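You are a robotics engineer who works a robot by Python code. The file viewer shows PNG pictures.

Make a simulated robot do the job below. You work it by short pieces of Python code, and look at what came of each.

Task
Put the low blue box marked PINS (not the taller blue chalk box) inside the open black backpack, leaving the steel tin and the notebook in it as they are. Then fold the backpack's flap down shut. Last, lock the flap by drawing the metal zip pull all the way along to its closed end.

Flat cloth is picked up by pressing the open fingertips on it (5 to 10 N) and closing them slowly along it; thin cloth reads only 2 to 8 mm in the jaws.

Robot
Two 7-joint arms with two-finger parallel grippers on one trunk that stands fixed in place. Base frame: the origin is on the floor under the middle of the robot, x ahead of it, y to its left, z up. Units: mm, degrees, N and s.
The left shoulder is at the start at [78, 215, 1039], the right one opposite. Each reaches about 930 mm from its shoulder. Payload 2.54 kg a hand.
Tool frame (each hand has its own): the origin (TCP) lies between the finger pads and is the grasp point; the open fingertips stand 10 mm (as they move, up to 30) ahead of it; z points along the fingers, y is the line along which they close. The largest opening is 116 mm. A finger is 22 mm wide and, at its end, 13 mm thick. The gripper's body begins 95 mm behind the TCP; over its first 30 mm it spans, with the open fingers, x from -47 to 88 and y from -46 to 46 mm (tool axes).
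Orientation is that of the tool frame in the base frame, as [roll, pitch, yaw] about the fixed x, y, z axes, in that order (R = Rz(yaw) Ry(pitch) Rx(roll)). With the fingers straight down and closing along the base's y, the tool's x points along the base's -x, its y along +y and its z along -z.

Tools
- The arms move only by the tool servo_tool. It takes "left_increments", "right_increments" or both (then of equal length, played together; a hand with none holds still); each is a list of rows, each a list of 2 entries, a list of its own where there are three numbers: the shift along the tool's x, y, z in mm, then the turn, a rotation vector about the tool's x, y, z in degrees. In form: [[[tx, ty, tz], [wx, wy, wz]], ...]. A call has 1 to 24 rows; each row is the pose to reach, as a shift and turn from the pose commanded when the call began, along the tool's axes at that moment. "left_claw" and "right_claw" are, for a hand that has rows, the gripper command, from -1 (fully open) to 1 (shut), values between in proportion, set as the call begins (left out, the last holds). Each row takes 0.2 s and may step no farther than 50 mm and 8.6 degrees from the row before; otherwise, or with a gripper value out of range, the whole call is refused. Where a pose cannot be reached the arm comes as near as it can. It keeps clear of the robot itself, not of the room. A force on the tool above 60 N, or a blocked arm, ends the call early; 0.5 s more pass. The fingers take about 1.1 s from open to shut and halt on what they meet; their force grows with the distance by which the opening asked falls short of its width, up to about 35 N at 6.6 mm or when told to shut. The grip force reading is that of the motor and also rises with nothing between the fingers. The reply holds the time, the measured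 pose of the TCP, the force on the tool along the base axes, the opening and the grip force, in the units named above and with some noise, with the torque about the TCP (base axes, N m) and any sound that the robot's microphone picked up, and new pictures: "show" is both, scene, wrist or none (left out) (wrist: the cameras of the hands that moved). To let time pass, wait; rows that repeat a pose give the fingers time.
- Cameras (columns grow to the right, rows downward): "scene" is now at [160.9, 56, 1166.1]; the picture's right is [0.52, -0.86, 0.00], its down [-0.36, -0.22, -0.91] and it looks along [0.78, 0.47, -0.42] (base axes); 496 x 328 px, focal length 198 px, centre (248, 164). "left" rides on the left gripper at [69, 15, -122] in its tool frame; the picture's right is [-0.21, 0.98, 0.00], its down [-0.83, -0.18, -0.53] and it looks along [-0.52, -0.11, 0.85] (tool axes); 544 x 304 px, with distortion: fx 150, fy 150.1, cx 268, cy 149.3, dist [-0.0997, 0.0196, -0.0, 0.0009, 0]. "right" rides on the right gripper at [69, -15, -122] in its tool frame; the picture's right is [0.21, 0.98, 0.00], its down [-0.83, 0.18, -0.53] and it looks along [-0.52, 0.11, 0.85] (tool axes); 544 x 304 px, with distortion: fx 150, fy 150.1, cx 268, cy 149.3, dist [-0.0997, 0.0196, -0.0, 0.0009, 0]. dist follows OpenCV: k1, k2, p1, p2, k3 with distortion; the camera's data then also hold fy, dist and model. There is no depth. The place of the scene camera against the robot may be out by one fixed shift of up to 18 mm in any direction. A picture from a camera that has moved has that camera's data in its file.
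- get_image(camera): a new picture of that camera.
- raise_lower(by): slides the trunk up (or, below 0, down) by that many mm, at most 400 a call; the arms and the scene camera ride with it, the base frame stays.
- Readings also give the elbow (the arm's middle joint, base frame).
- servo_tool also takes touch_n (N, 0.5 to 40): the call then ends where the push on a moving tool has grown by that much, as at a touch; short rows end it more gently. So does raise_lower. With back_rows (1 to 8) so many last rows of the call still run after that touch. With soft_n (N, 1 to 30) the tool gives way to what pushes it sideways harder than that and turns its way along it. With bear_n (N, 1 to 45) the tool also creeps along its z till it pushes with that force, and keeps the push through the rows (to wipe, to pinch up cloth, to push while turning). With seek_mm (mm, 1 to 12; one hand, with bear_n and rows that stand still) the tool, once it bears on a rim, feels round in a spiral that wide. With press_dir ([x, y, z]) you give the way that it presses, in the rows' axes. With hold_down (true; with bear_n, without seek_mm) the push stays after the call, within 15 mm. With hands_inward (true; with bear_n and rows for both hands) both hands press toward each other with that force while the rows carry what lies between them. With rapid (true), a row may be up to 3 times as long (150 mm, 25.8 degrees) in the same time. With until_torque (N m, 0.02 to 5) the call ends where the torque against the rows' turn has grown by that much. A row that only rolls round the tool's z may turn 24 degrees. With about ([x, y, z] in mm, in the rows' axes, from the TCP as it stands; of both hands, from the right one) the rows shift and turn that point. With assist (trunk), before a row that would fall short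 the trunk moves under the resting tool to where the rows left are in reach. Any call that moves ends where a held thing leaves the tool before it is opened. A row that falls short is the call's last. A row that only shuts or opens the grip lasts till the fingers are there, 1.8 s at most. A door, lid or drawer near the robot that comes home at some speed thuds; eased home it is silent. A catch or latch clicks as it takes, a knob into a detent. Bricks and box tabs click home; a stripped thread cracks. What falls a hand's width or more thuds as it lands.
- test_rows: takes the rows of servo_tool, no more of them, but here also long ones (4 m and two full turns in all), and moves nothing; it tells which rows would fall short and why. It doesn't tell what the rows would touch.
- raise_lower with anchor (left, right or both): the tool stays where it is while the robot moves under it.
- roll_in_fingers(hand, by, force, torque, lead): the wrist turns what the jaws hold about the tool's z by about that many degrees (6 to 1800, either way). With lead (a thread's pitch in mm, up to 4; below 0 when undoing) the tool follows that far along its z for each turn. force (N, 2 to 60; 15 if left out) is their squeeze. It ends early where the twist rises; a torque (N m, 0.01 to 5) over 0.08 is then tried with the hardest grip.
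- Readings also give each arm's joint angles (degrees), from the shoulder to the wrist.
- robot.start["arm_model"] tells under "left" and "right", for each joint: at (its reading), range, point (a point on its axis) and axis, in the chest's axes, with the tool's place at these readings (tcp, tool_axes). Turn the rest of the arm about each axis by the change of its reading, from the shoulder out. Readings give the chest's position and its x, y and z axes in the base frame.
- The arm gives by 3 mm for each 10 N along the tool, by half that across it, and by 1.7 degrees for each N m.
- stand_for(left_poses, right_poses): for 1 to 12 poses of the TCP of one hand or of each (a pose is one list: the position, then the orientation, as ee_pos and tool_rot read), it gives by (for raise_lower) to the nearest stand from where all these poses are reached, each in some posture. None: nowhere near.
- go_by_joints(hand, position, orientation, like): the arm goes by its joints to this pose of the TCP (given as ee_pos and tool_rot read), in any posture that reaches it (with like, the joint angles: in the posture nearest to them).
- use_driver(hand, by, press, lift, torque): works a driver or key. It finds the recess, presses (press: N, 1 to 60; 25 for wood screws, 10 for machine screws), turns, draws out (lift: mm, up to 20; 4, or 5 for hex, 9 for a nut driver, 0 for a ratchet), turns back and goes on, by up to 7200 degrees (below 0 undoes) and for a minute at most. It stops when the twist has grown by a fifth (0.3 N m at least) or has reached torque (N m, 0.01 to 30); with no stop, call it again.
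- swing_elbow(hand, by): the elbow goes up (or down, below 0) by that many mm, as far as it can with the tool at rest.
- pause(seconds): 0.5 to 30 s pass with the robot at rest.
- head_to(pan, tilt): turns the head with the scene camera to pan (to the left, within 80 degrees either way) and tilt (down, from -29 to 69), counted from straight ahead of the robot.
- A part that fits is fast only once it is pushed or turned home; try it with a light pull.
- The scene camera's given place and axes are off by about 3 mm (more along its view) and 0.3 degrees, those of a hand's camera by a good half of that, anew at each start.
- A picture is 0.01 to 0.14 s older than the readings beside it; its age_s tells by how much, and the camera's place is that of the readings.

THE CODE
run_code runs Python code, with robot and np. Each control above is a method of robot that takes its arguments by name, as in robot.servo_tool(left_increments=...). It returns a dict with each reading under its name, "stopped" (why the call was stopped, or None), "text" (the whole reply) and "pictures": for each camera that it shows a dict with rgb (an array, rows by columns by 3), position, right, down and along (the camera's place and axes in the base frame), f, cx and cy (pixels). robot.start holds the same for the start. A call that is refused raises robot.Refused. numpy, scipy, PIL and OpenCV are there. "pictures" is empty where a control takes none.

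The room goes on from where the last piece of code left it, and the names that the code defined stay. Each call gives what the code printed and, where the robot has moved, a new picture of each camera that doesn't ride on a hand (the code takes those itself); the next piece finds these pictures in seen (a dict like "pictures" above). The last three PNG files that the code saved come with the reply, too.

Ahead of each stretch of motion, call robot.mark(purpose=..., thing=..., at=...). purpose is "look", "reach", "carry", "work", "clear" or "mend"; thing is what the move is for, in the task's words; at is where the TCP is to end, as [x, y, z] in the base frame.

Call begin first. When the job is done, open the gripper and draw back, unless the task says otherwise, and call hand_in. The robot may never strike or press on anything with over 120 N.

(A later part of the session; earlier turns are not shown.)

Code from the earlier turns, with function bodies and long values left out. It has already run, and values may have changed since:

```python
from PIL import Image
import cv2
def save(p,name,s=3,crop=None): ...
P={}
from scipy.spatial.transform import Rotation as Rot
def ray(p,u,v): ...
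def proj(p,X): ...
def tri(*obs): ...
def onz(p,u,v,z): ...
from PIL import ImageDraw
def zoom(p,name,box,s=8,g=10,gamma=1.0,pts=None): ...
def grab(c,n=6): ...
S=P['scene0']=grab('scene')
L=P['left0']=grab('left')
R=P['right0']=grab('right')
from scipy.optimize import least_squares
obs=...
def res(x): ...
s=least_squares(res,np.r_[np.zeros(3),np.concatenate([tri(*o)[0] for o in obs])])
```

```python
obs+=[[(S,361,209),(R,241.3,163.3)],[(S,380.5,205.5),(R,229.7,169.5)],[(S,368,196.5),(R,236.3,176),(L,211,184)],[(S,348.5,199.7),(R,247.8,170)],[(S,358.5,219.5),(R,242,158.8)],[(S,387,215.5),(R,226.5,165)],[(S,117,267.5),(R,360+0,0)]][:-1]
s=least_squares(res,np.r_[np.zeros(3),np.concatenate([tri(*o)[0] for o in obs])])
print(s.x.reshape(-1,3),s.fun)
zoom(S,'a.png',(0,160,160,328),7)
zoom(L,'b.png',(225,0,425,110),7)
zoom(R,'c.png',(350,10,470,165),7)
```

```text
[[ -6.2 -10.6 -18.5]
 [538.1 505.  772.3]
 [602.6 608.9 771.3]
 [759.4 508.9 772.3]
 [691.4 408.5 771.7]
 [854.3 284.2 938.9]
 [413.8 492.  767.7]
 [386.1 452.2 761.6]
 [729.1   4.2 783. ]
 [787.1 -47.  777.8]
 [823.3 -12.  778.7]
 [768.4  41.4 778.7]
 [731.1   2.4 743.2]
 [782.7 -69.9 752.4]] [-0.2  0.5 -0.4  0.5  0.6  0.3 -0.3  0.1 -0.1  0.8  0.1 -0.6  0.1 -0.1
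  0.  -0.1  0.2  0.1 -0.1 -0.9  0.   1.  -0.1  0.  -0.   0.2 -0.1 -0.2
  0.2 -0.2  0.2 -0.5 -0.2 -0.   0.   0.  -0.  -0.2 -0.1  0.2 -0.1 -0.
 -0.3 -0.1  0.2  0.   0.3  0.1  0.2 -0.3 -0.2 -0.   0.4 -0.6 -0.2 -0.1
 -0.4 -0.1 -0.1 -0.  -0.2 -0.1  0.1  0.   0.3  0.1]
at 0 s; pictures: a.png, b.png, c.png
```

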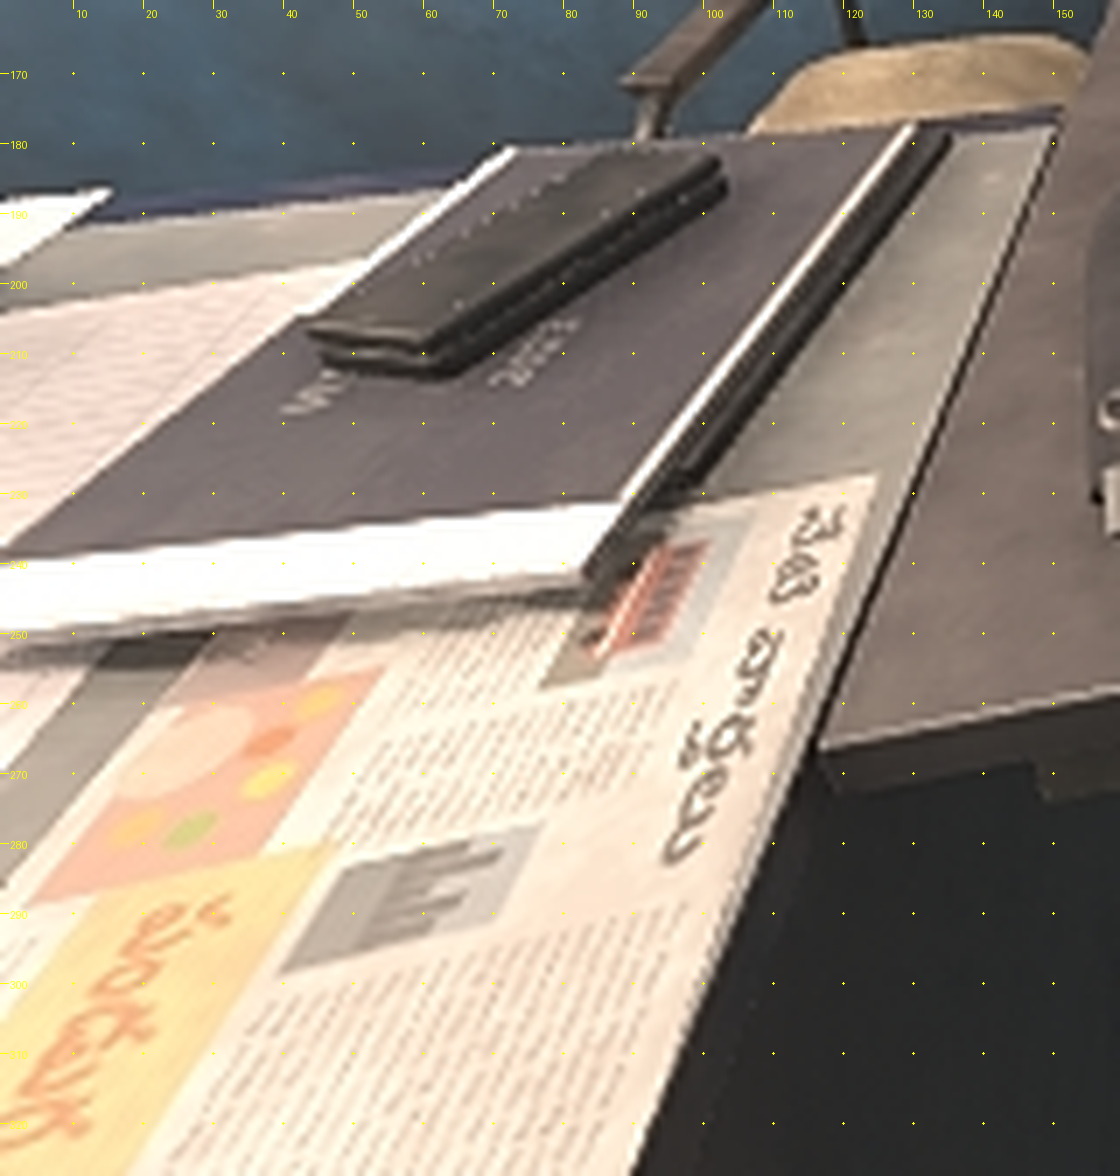

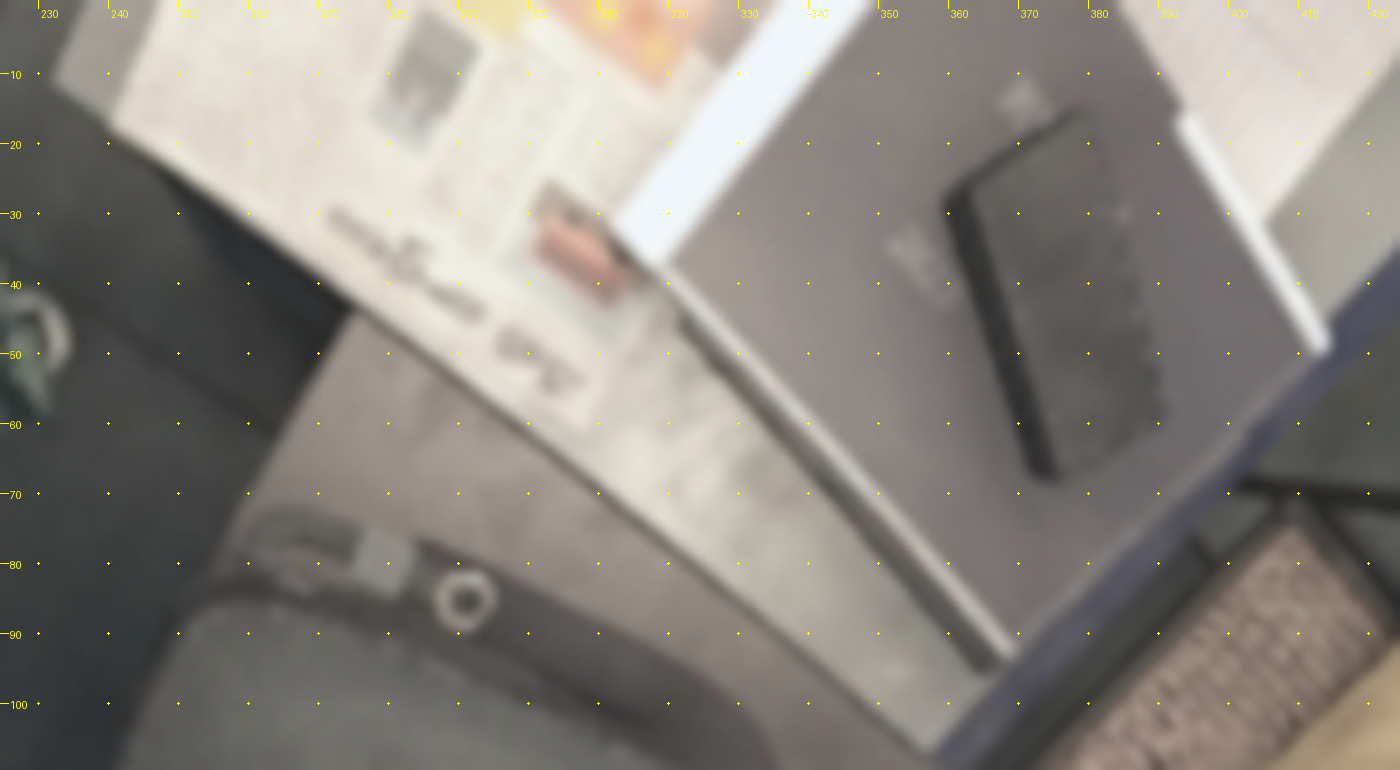

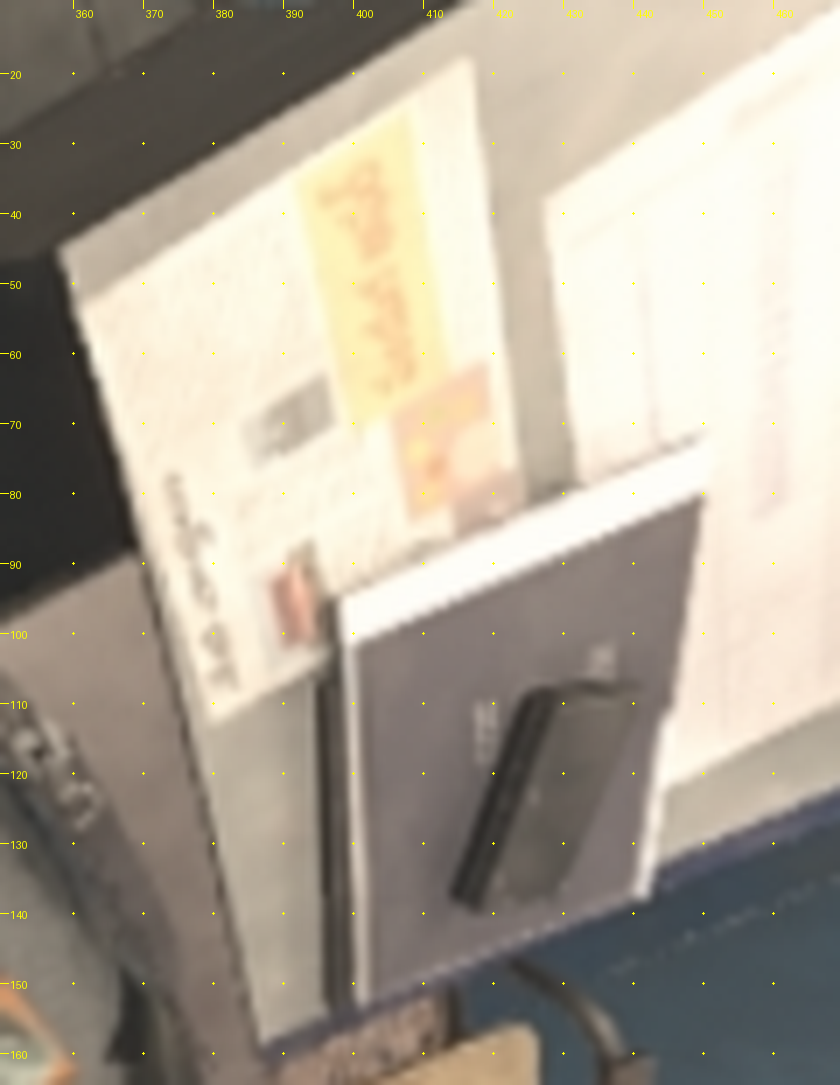

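```python
obs+=[[(S,116.3,266.5),(L,275.3,43.8),(R,368.8,88)],[(S,82.5,241.5),(L,311.7,32),(R,397.7,95)],[(S,129.8,177.3),(L,368.7,93.3),(R,401.3,153)],[(S,72.3,180.5),(L,413.8,49.8),(R,441.3,138)],[(S,124.7,227.3),(R,379.7,113)],[(S,77.5,276.5),(L,284.5,21.5),(R,386.3,76.7)],[(S,55,254.7),(L,319,13.2),(R,408,84.5)]]
def res(x):
    out=[]
    for i,o in enumerate(obs):
        for p,u,v in o:
            q=dict(p);k=[j for j,c in enumerate((S,L,R)) if c is p][0]
            q['position']=p['position']+x[6*k:6*k+3]
            M=Rot.from_rotvec(np.radians(x[6*k+3:6*k+6]))
            for a in ['right','down','along']: q[a]=M.apply(p[a])
            out+=list((proj(q,x[18+3*i:21+3*i])[0]-[u,v])/0.4)
    out+=list(x[:18]/np.repeat([10,0.25,1.5,0.15,1.5,0.15],3))
    return np.array(out)
s=least_squares(res,np.r_[np.zeros(18),np.concatenate([tri(*o)[0] for o in obs])])
print(np.round(s.x[:18],2).tolist());print(s.x[18:].reshape(-1,3),np.std(s.fun))
def corr(p,x):
    q=dict(p);q['position']=p['position']+x[:3];M=Rot.from_rotvec(np.radians(x[3:6]))
    for a in ['right','down','along']: q[a]=M.apply(p[a])
    return q
SX=s.x[:6].copy()
Sc,Lc,Rc=corr(S,s.x[:6]),corr(L,s.x[6:12]),corr(R,s.x[12:18])
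def ortho(p,z,x0=250,x1=1000,y0=-150,y1=800,sc=1.0,gamma=0.7,g=50):
    xs=np.arange(x1,x0,-1/sc);ys=np.arange(y1,y0,-1/sc)
    Y,X=np.meshgrid(ys,xs)
    uv=proj(p,np.stack([X.ravel(),Y.ravel(),np.full(X.size,z)],1)).reshape(*X.shape,2).astype(np.float32)
    a=cv2.remap(p['rgb'],uv[...,0],uv[...,1],cv2.INTER_CUBIC)
    im=Image.fromarray((255*(a/255.)**gamma).astype(np.uint8));d=ImageDraw.Draw(im)
    for x in range(x0//g*g+g,x1,g):
        d.text((0,(x1-x)*sc-4),str(x),fill='yellow')
        for y in range(y0//g*g+g,y1,g):
            d.ellipse([(y1-y)*sc-1,(x1-x)*sc-1,(y1-y)*sc+1,(x1-x)*sc+1],fill='yellow')
    for y in range(y0//g*g+g,y1,g): d.text(((y1-y)*sc-8,0),str(y),fill='yellow')
    return im
ortho(Sc,845).save('a.png');ortho(Lc,845).save('b.png');ortho(Rc,845).save('c.png')
```

```text
[-5.94, -5.87, -15.98, -0.33, 0.07, -0.15, -0.27, -0.21, 0.56, 0.09, 0.05, -0.02, 0.4, 0.34, -0.2, -0.0, -0.07, 0.06]
[[538.2 505.6 772.4]
 [603.2 610.  770.4]
 [759.7 509.5 771.7]
 [691.2 409.  772. ]
 [852.9 284.9 939.9]
 [413.8 492.4 768.4]
 [386.  452.6 762.7]
 [728.8   5.2 785.1]
 [786.6 -46.1 780.2]
 [822.  -10.9 781. ]
 [768.3  42.4 780.5]
 [731.1   3.3 745. ]
 [782.2 -69.1 754.8]
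 [265.4 460.9 748.9]
 [255.9 586.7 765.8]
 [501.9 796.9 771. ]
 [372.3 949.8 774. ]
 [346.8 571.1 746.4]
 [208.3 503.3 753.6]
 [206.7 620.1 748.8]] 0.6366670913839887
at 0 s; pictures: a.png, b.png, c.png
```

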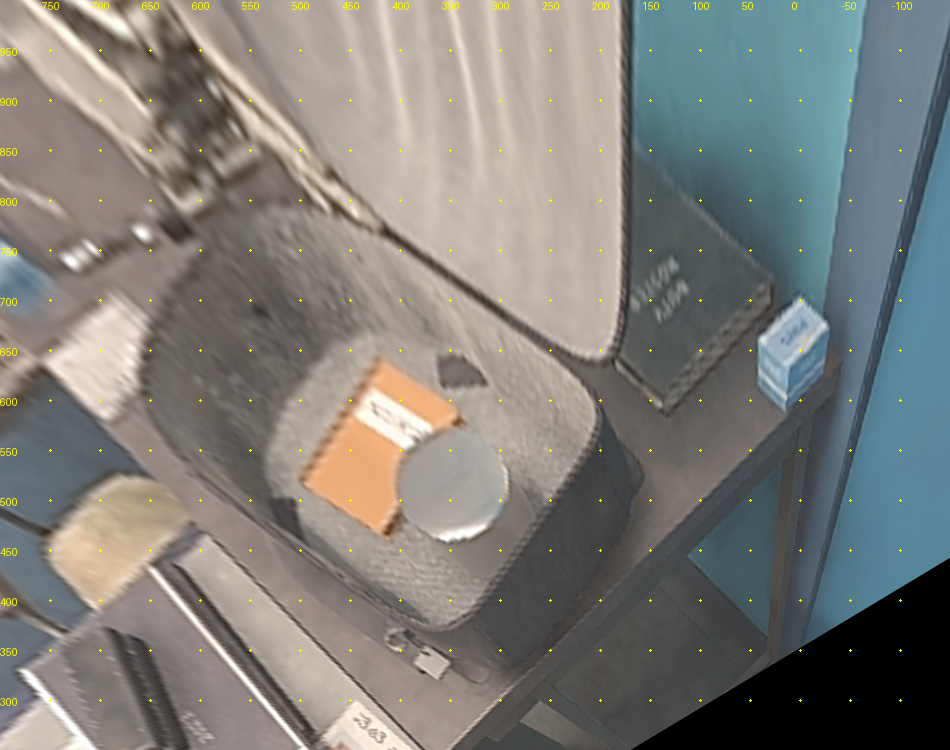

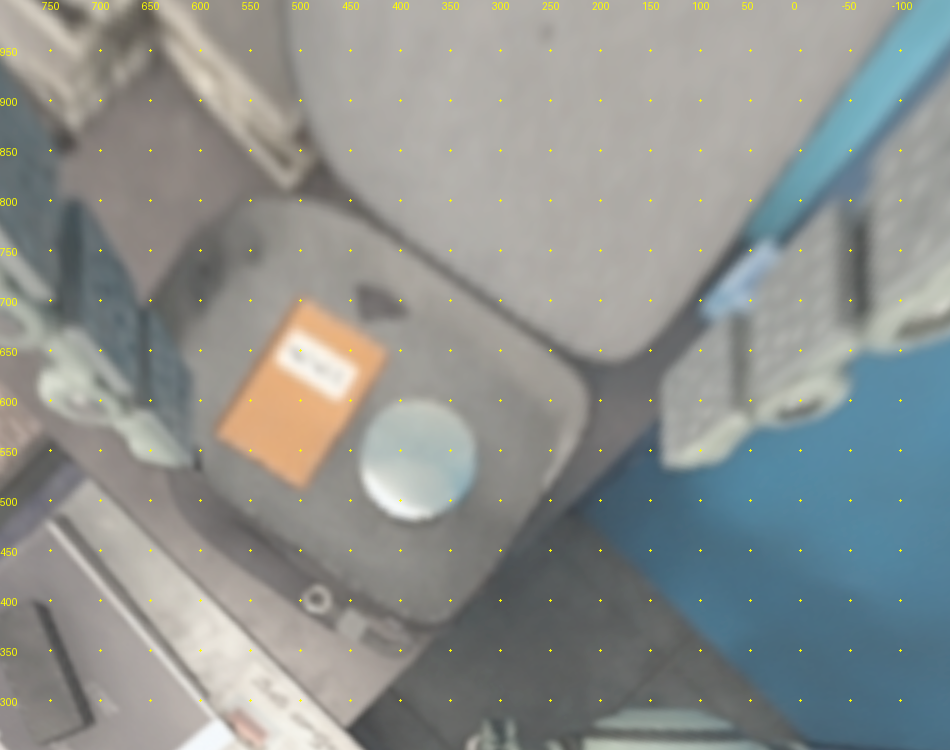

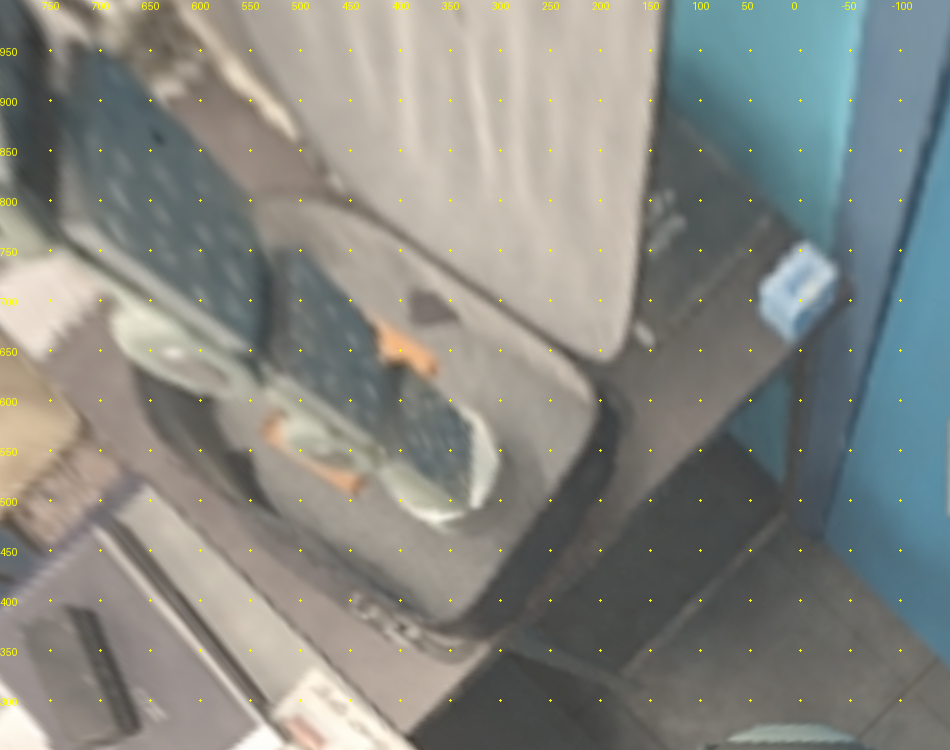

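```python
A=np.array([0.555,0.832,0]);A/=np.linalg.norm(A);B=np.array([A[1],-A[0],0]);Z=np.array([0,0,1.]);H0=np.array([650,240,846.])
def plane(p,O,e1,e2,r1,r2,sc=1.0,gamma=0.7,g=50):
    # e1 to right, e2 up
    us=np.arange(r1[0],r1[1],1/sc);vs=np.arange(r2[1],r2[0],-1/sc)
    U,V=np.meshgrid(us,vs)
    X=O+U.reshape(-1,1)*e1+V.reshape(-1,1)*e2
    uv=proj(p,X).reshape(*U.shape,2).astype(np.float32)
    a=cv2.remap(p['rgb'],uv[...,0],uv[...,1],cv2.INTER_CUBIC)
    im=Image.fromarray((255*(a/255.)**gamma).astype(np.uint8));d=ImageDraw.Draw(im)
    for v in range(r2[0]//g*g+g,r2[1],g):
        y=(r2[1]-v)*sc; d.text((0,y-4),str(v),fill='yellow')
        for u in range(r1[0]//g*g+g,r1[1],g):
            x=(u-r1[0])*sc; d.ellipse([x-1,y-1,x+1,y+1],fill='yellow')
    for u in range(r1[0]//g*g+g,r1[1],g): d.text(((u-r1[0])*sc-8,0),str(u),fill='yellow')
    return im
def grid(ims,n):
    w,h=ims[0].size;m=(len(ims)+n-1)//n
    o=Image.new('RGB',(w*n,h*m))
    for i,im in enumerate(ims): o.paste(im,(i%n*w,i//n*h))
    return o
ims=[]
for th in (38,44,50):
    e2=B*np.cos(np.radians(th))+Z*np.sin(np.radians(th))
    ims+=[plane(p,H0,-A,e2,(-400,120),(-40,380)) for p in (Sc,Lc,Rc)]
grid(ims,3).save('a.png')
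grid([plane(p,H0,-A,B,(-420,120),(-380,60)) for p in (Sc,Lc,Rc)]+[plane(p,H0-Z*85,-A,B,(-420,120),(-380,60)) for p in (Sc,Lc,Rc)],3).save('b.png')
grid([ortho(p,749,x0=550,x1=1150,y0=-300,y1=300) for p in (Sc,Rc)],2).save('c.png')
```

```text
at 0 s; pictures: a.png, b.png, c.png
```

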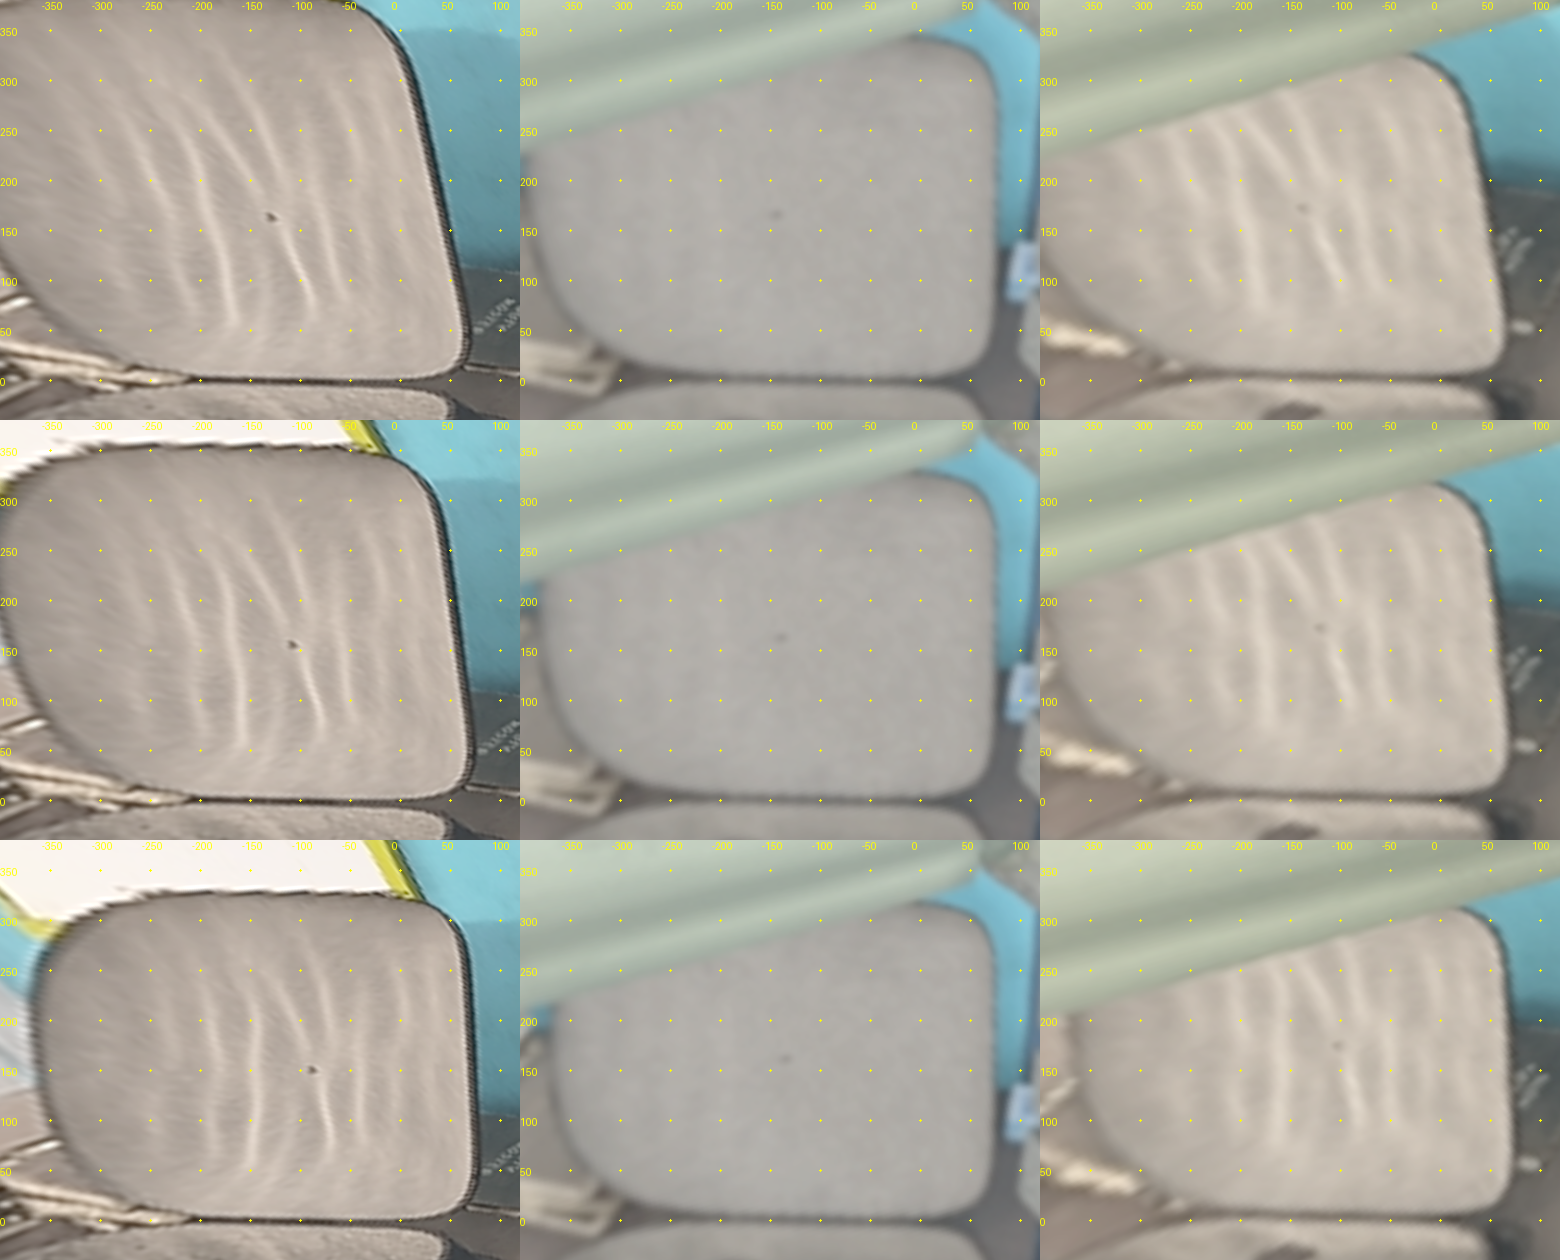

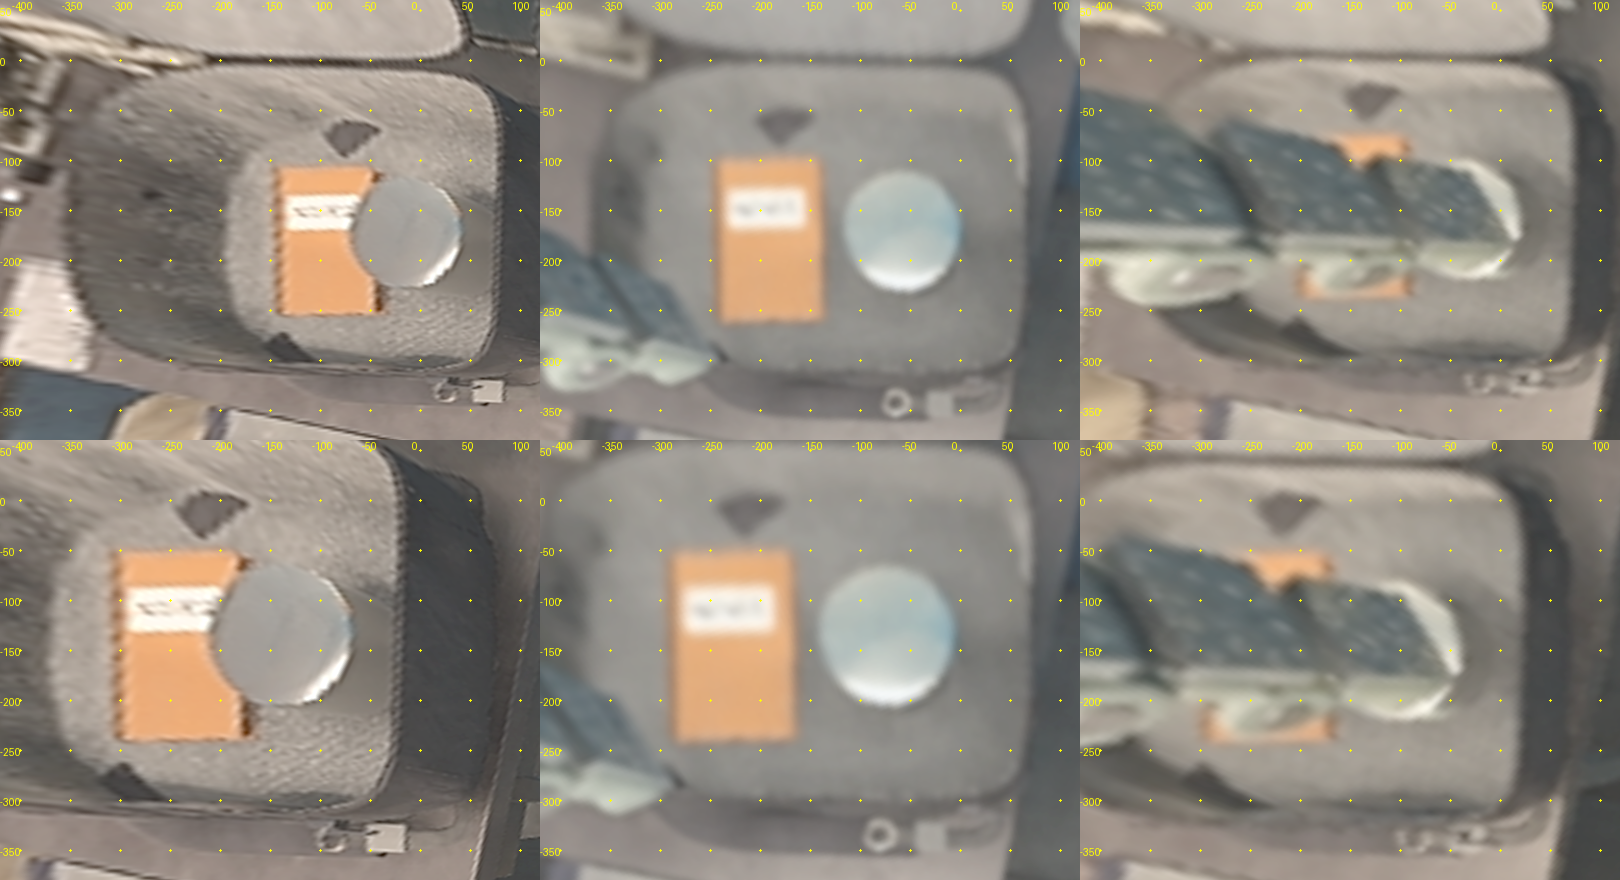

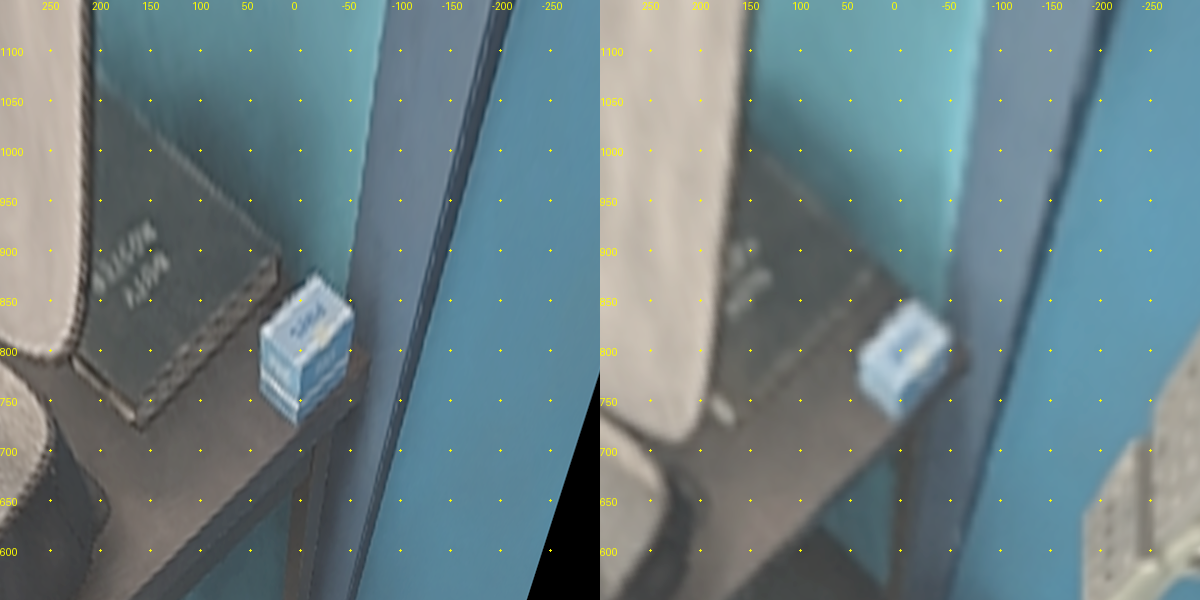

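```python
N=np.array([0.698,-0.716,0]);N/=np.linalg.norm(N);W=np.array([-N[1],N[0],0])
def nw(X): return np.array([X@N,X@W,X[2]])
for u,v in [(176,27),(210,73),(240,115)]: print('R floor',nw(onz(Rc,u,v,0)))
for u,v in [(229,124),(150,82),(122,74),(52,35)]: print('L floor',nw(onz(Lc,u,v,0)))
print('table corner',nw(np.array([782,-69,750.])),nw(np.array([265,461,750.])),'box',nw(np.array([776,-2,781.])))
ims=[]
for n in (600,620,640):
    ims+=[plane(p,N*n,-W,Z,(-800,-250),(600,1100)) for p in (Sc,Lc,Rc)]
grid(ims,3).save('a.png')
zoom(L,'b.png',(0,20,240,270),5)
zoom(R,'c.png',(90,0,280,240),5)
```

```text
R floor [ 628.5 -357.5    0. ]
R floor [627.4  43.2  -0. ]
R floor [635.2 480.2   0. ]
L floor [595.2 508.4   0. ]
L floor [ 616.2 -287.3    0. ]
L floor [ 683.4 -537.4    0. ]
L floor [  678. -1027.     0.]
table corner [595.3 511.8 750. ] [-145.1  511.6  750. ] box [543.1 554.3 781. ]
at 0 s; pictures: a.png, b.png, c.png
```

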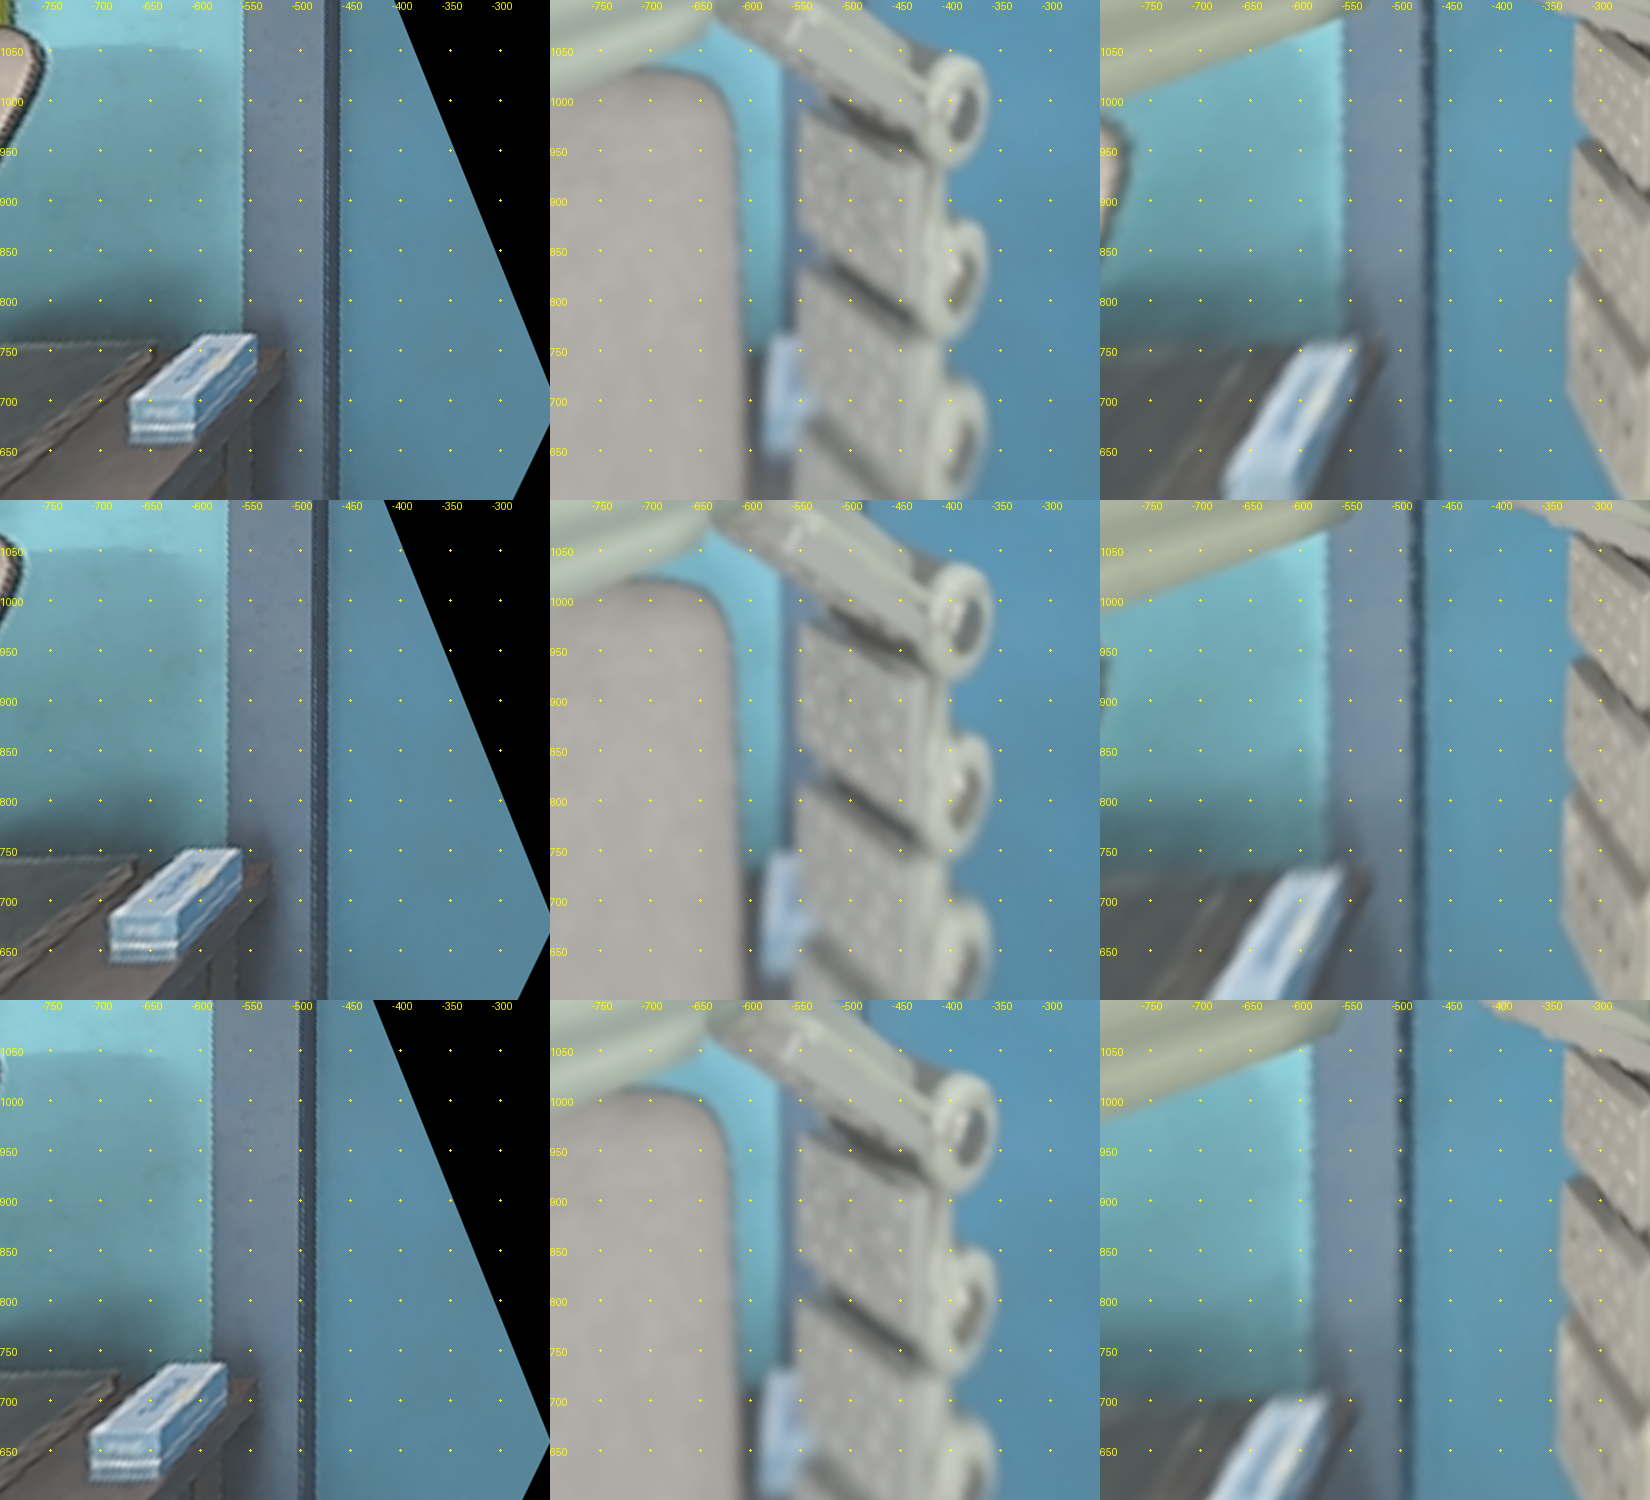

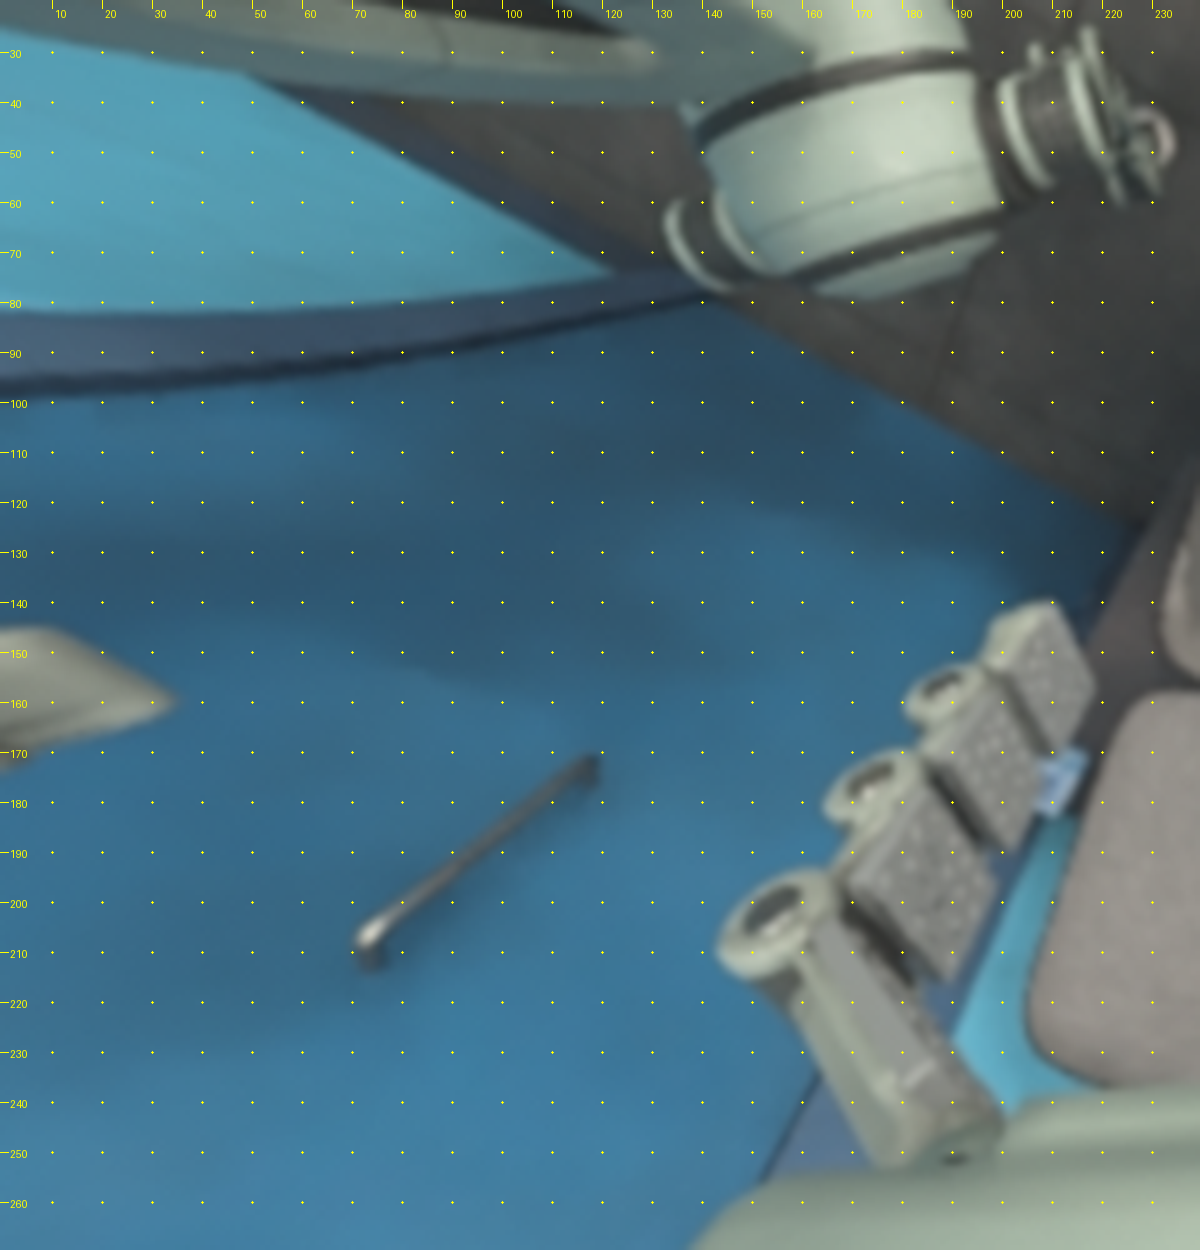

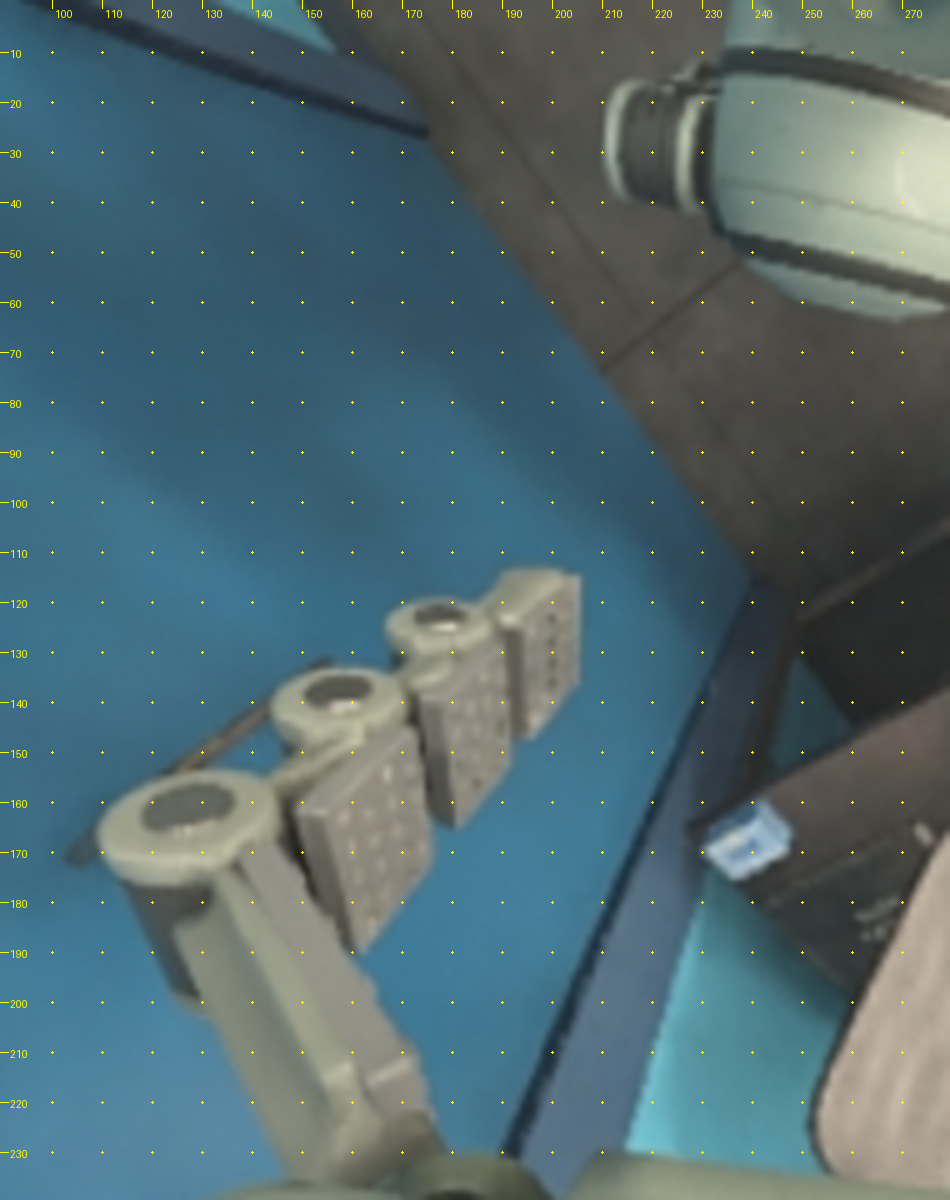

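```python
def pose(r,h): return np.array(r[h+'_ee_pos'],float),Rot.from_euler('xyz',r[h+'_tool_rot'],degrees=True).as_matrix()
p0,R0=pose(robot.start,'right')
def totool(p,t,M):
    q=dict(p);q['position']=M.T@(p['position']-t)
    for a in ['right','down','along']: q[a]=M.T@p[a]
    return q
Rt=totool(R,p0,R0);print(Rt['position'])
def mirror(p):
    q=dict(p)
    for a in ['position','right','down','along']: q[a]=p[a]*[1,-1,1]
    return q
for a,b in [((178,123.5),(351,158)),((157,138),(366,176.5)),((127,162),(386,203)),((205.5,114.5),(327,141)),((205,135),(318,157)),((195,147),(327,169))]:
    print(tri((Rt,*a),(mirror(Rt),*b)))
for a,b in [((72,207),(104,171)),((118,172),(155,132))]:
    X,e=tri((Lc,*a),(Rc,*b));print('handle',X,nw(X),e)
AM=robot.start['arm_model']
def fk(h,q,chest=np.array([48,0,1039.1])):
    m=AM[h];T=np.eye(3);t=np.zeros(3);pts=[]
    for i in range(7):
        p=np.array(m['point'][i]);ax=np.array(m['axis'][i]);ax=ax/np.linalg.norm(ax)
        pts.append(T@p+t+chest)
        Q=Rot.from_rotvec(ax*np.radians(q[i]-m['at'][i])).as_matrix()
        t=T@(p-Q@p)+t;T=T@Q
    return T@np.array(m['tcp'])+t+chest,T@np.array(m['tool_axes']).T,np.array(pts)
q=list(AM['right']['at']);q[3]=2
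pts=fk('right',q)[2];print(np.linalg.norm(pts[5]-pts[1]))
for z in (805,815,825):
    print(z,[ (lambda X:np.array([(X-H0)@A,(X-H0)@B]))(onz(p,u,v,z)) for p,u,v in [(Sc,222,193),(Lc,270,128),(Rc,328,152)]])
grid([plane(p,H0*[1,1,0]+Z*z,-A,B,(-200,120),(-340,30),sc=1.6) for z in (846,812,758) for p in (Sc,Lc,Rc)],3).save('a.png')
grid([plane(p,Z*z,N,W,(470,620),(490,640),sc=3,g=10) for z in (781,749) for p in (Sc,Rc)],2).save('b.png')
```

```text
[  70.9  -16.2 -121.2]
(array([  6. , -83.4,  -2. ]), [0.7, 0.7])
(array([  3.4, -88.1, -25.6]), [0.5, 0.5])
(array([  1. , -91.1, -53. ]), [0.0, 0.0])
(array([  2.5, -72.2,  35.8]), [1.2, 1.2])
(array([-29.5, -76.7,  47.1]), [0.6, 0.6])
(array([-22.7, -74. ,  10.4]), [0.8, 0.8])
handle [ 561.  -313.2 1108.7] [ 615.9  183.1 1108.7] [10.4, 10.4]
handle [ 555.3 -304.5  919.4] [605.7 185.  919.4] [1.5, 1.5]
690.6268138891154
805 [array([  71.9, -155.3]), array([  63.6, -156.2]), array([  73.1, -153.3])]
815 [array([  57.2, -159.7]), array([  61.9, -160.3]), array([  65. , -154.3])]
825 [array([  42.6, -164.1]), array([  60.1, -164.5]), array([  56.9, -155.4])]
at 0 s; pictures: a.png, b.png
```

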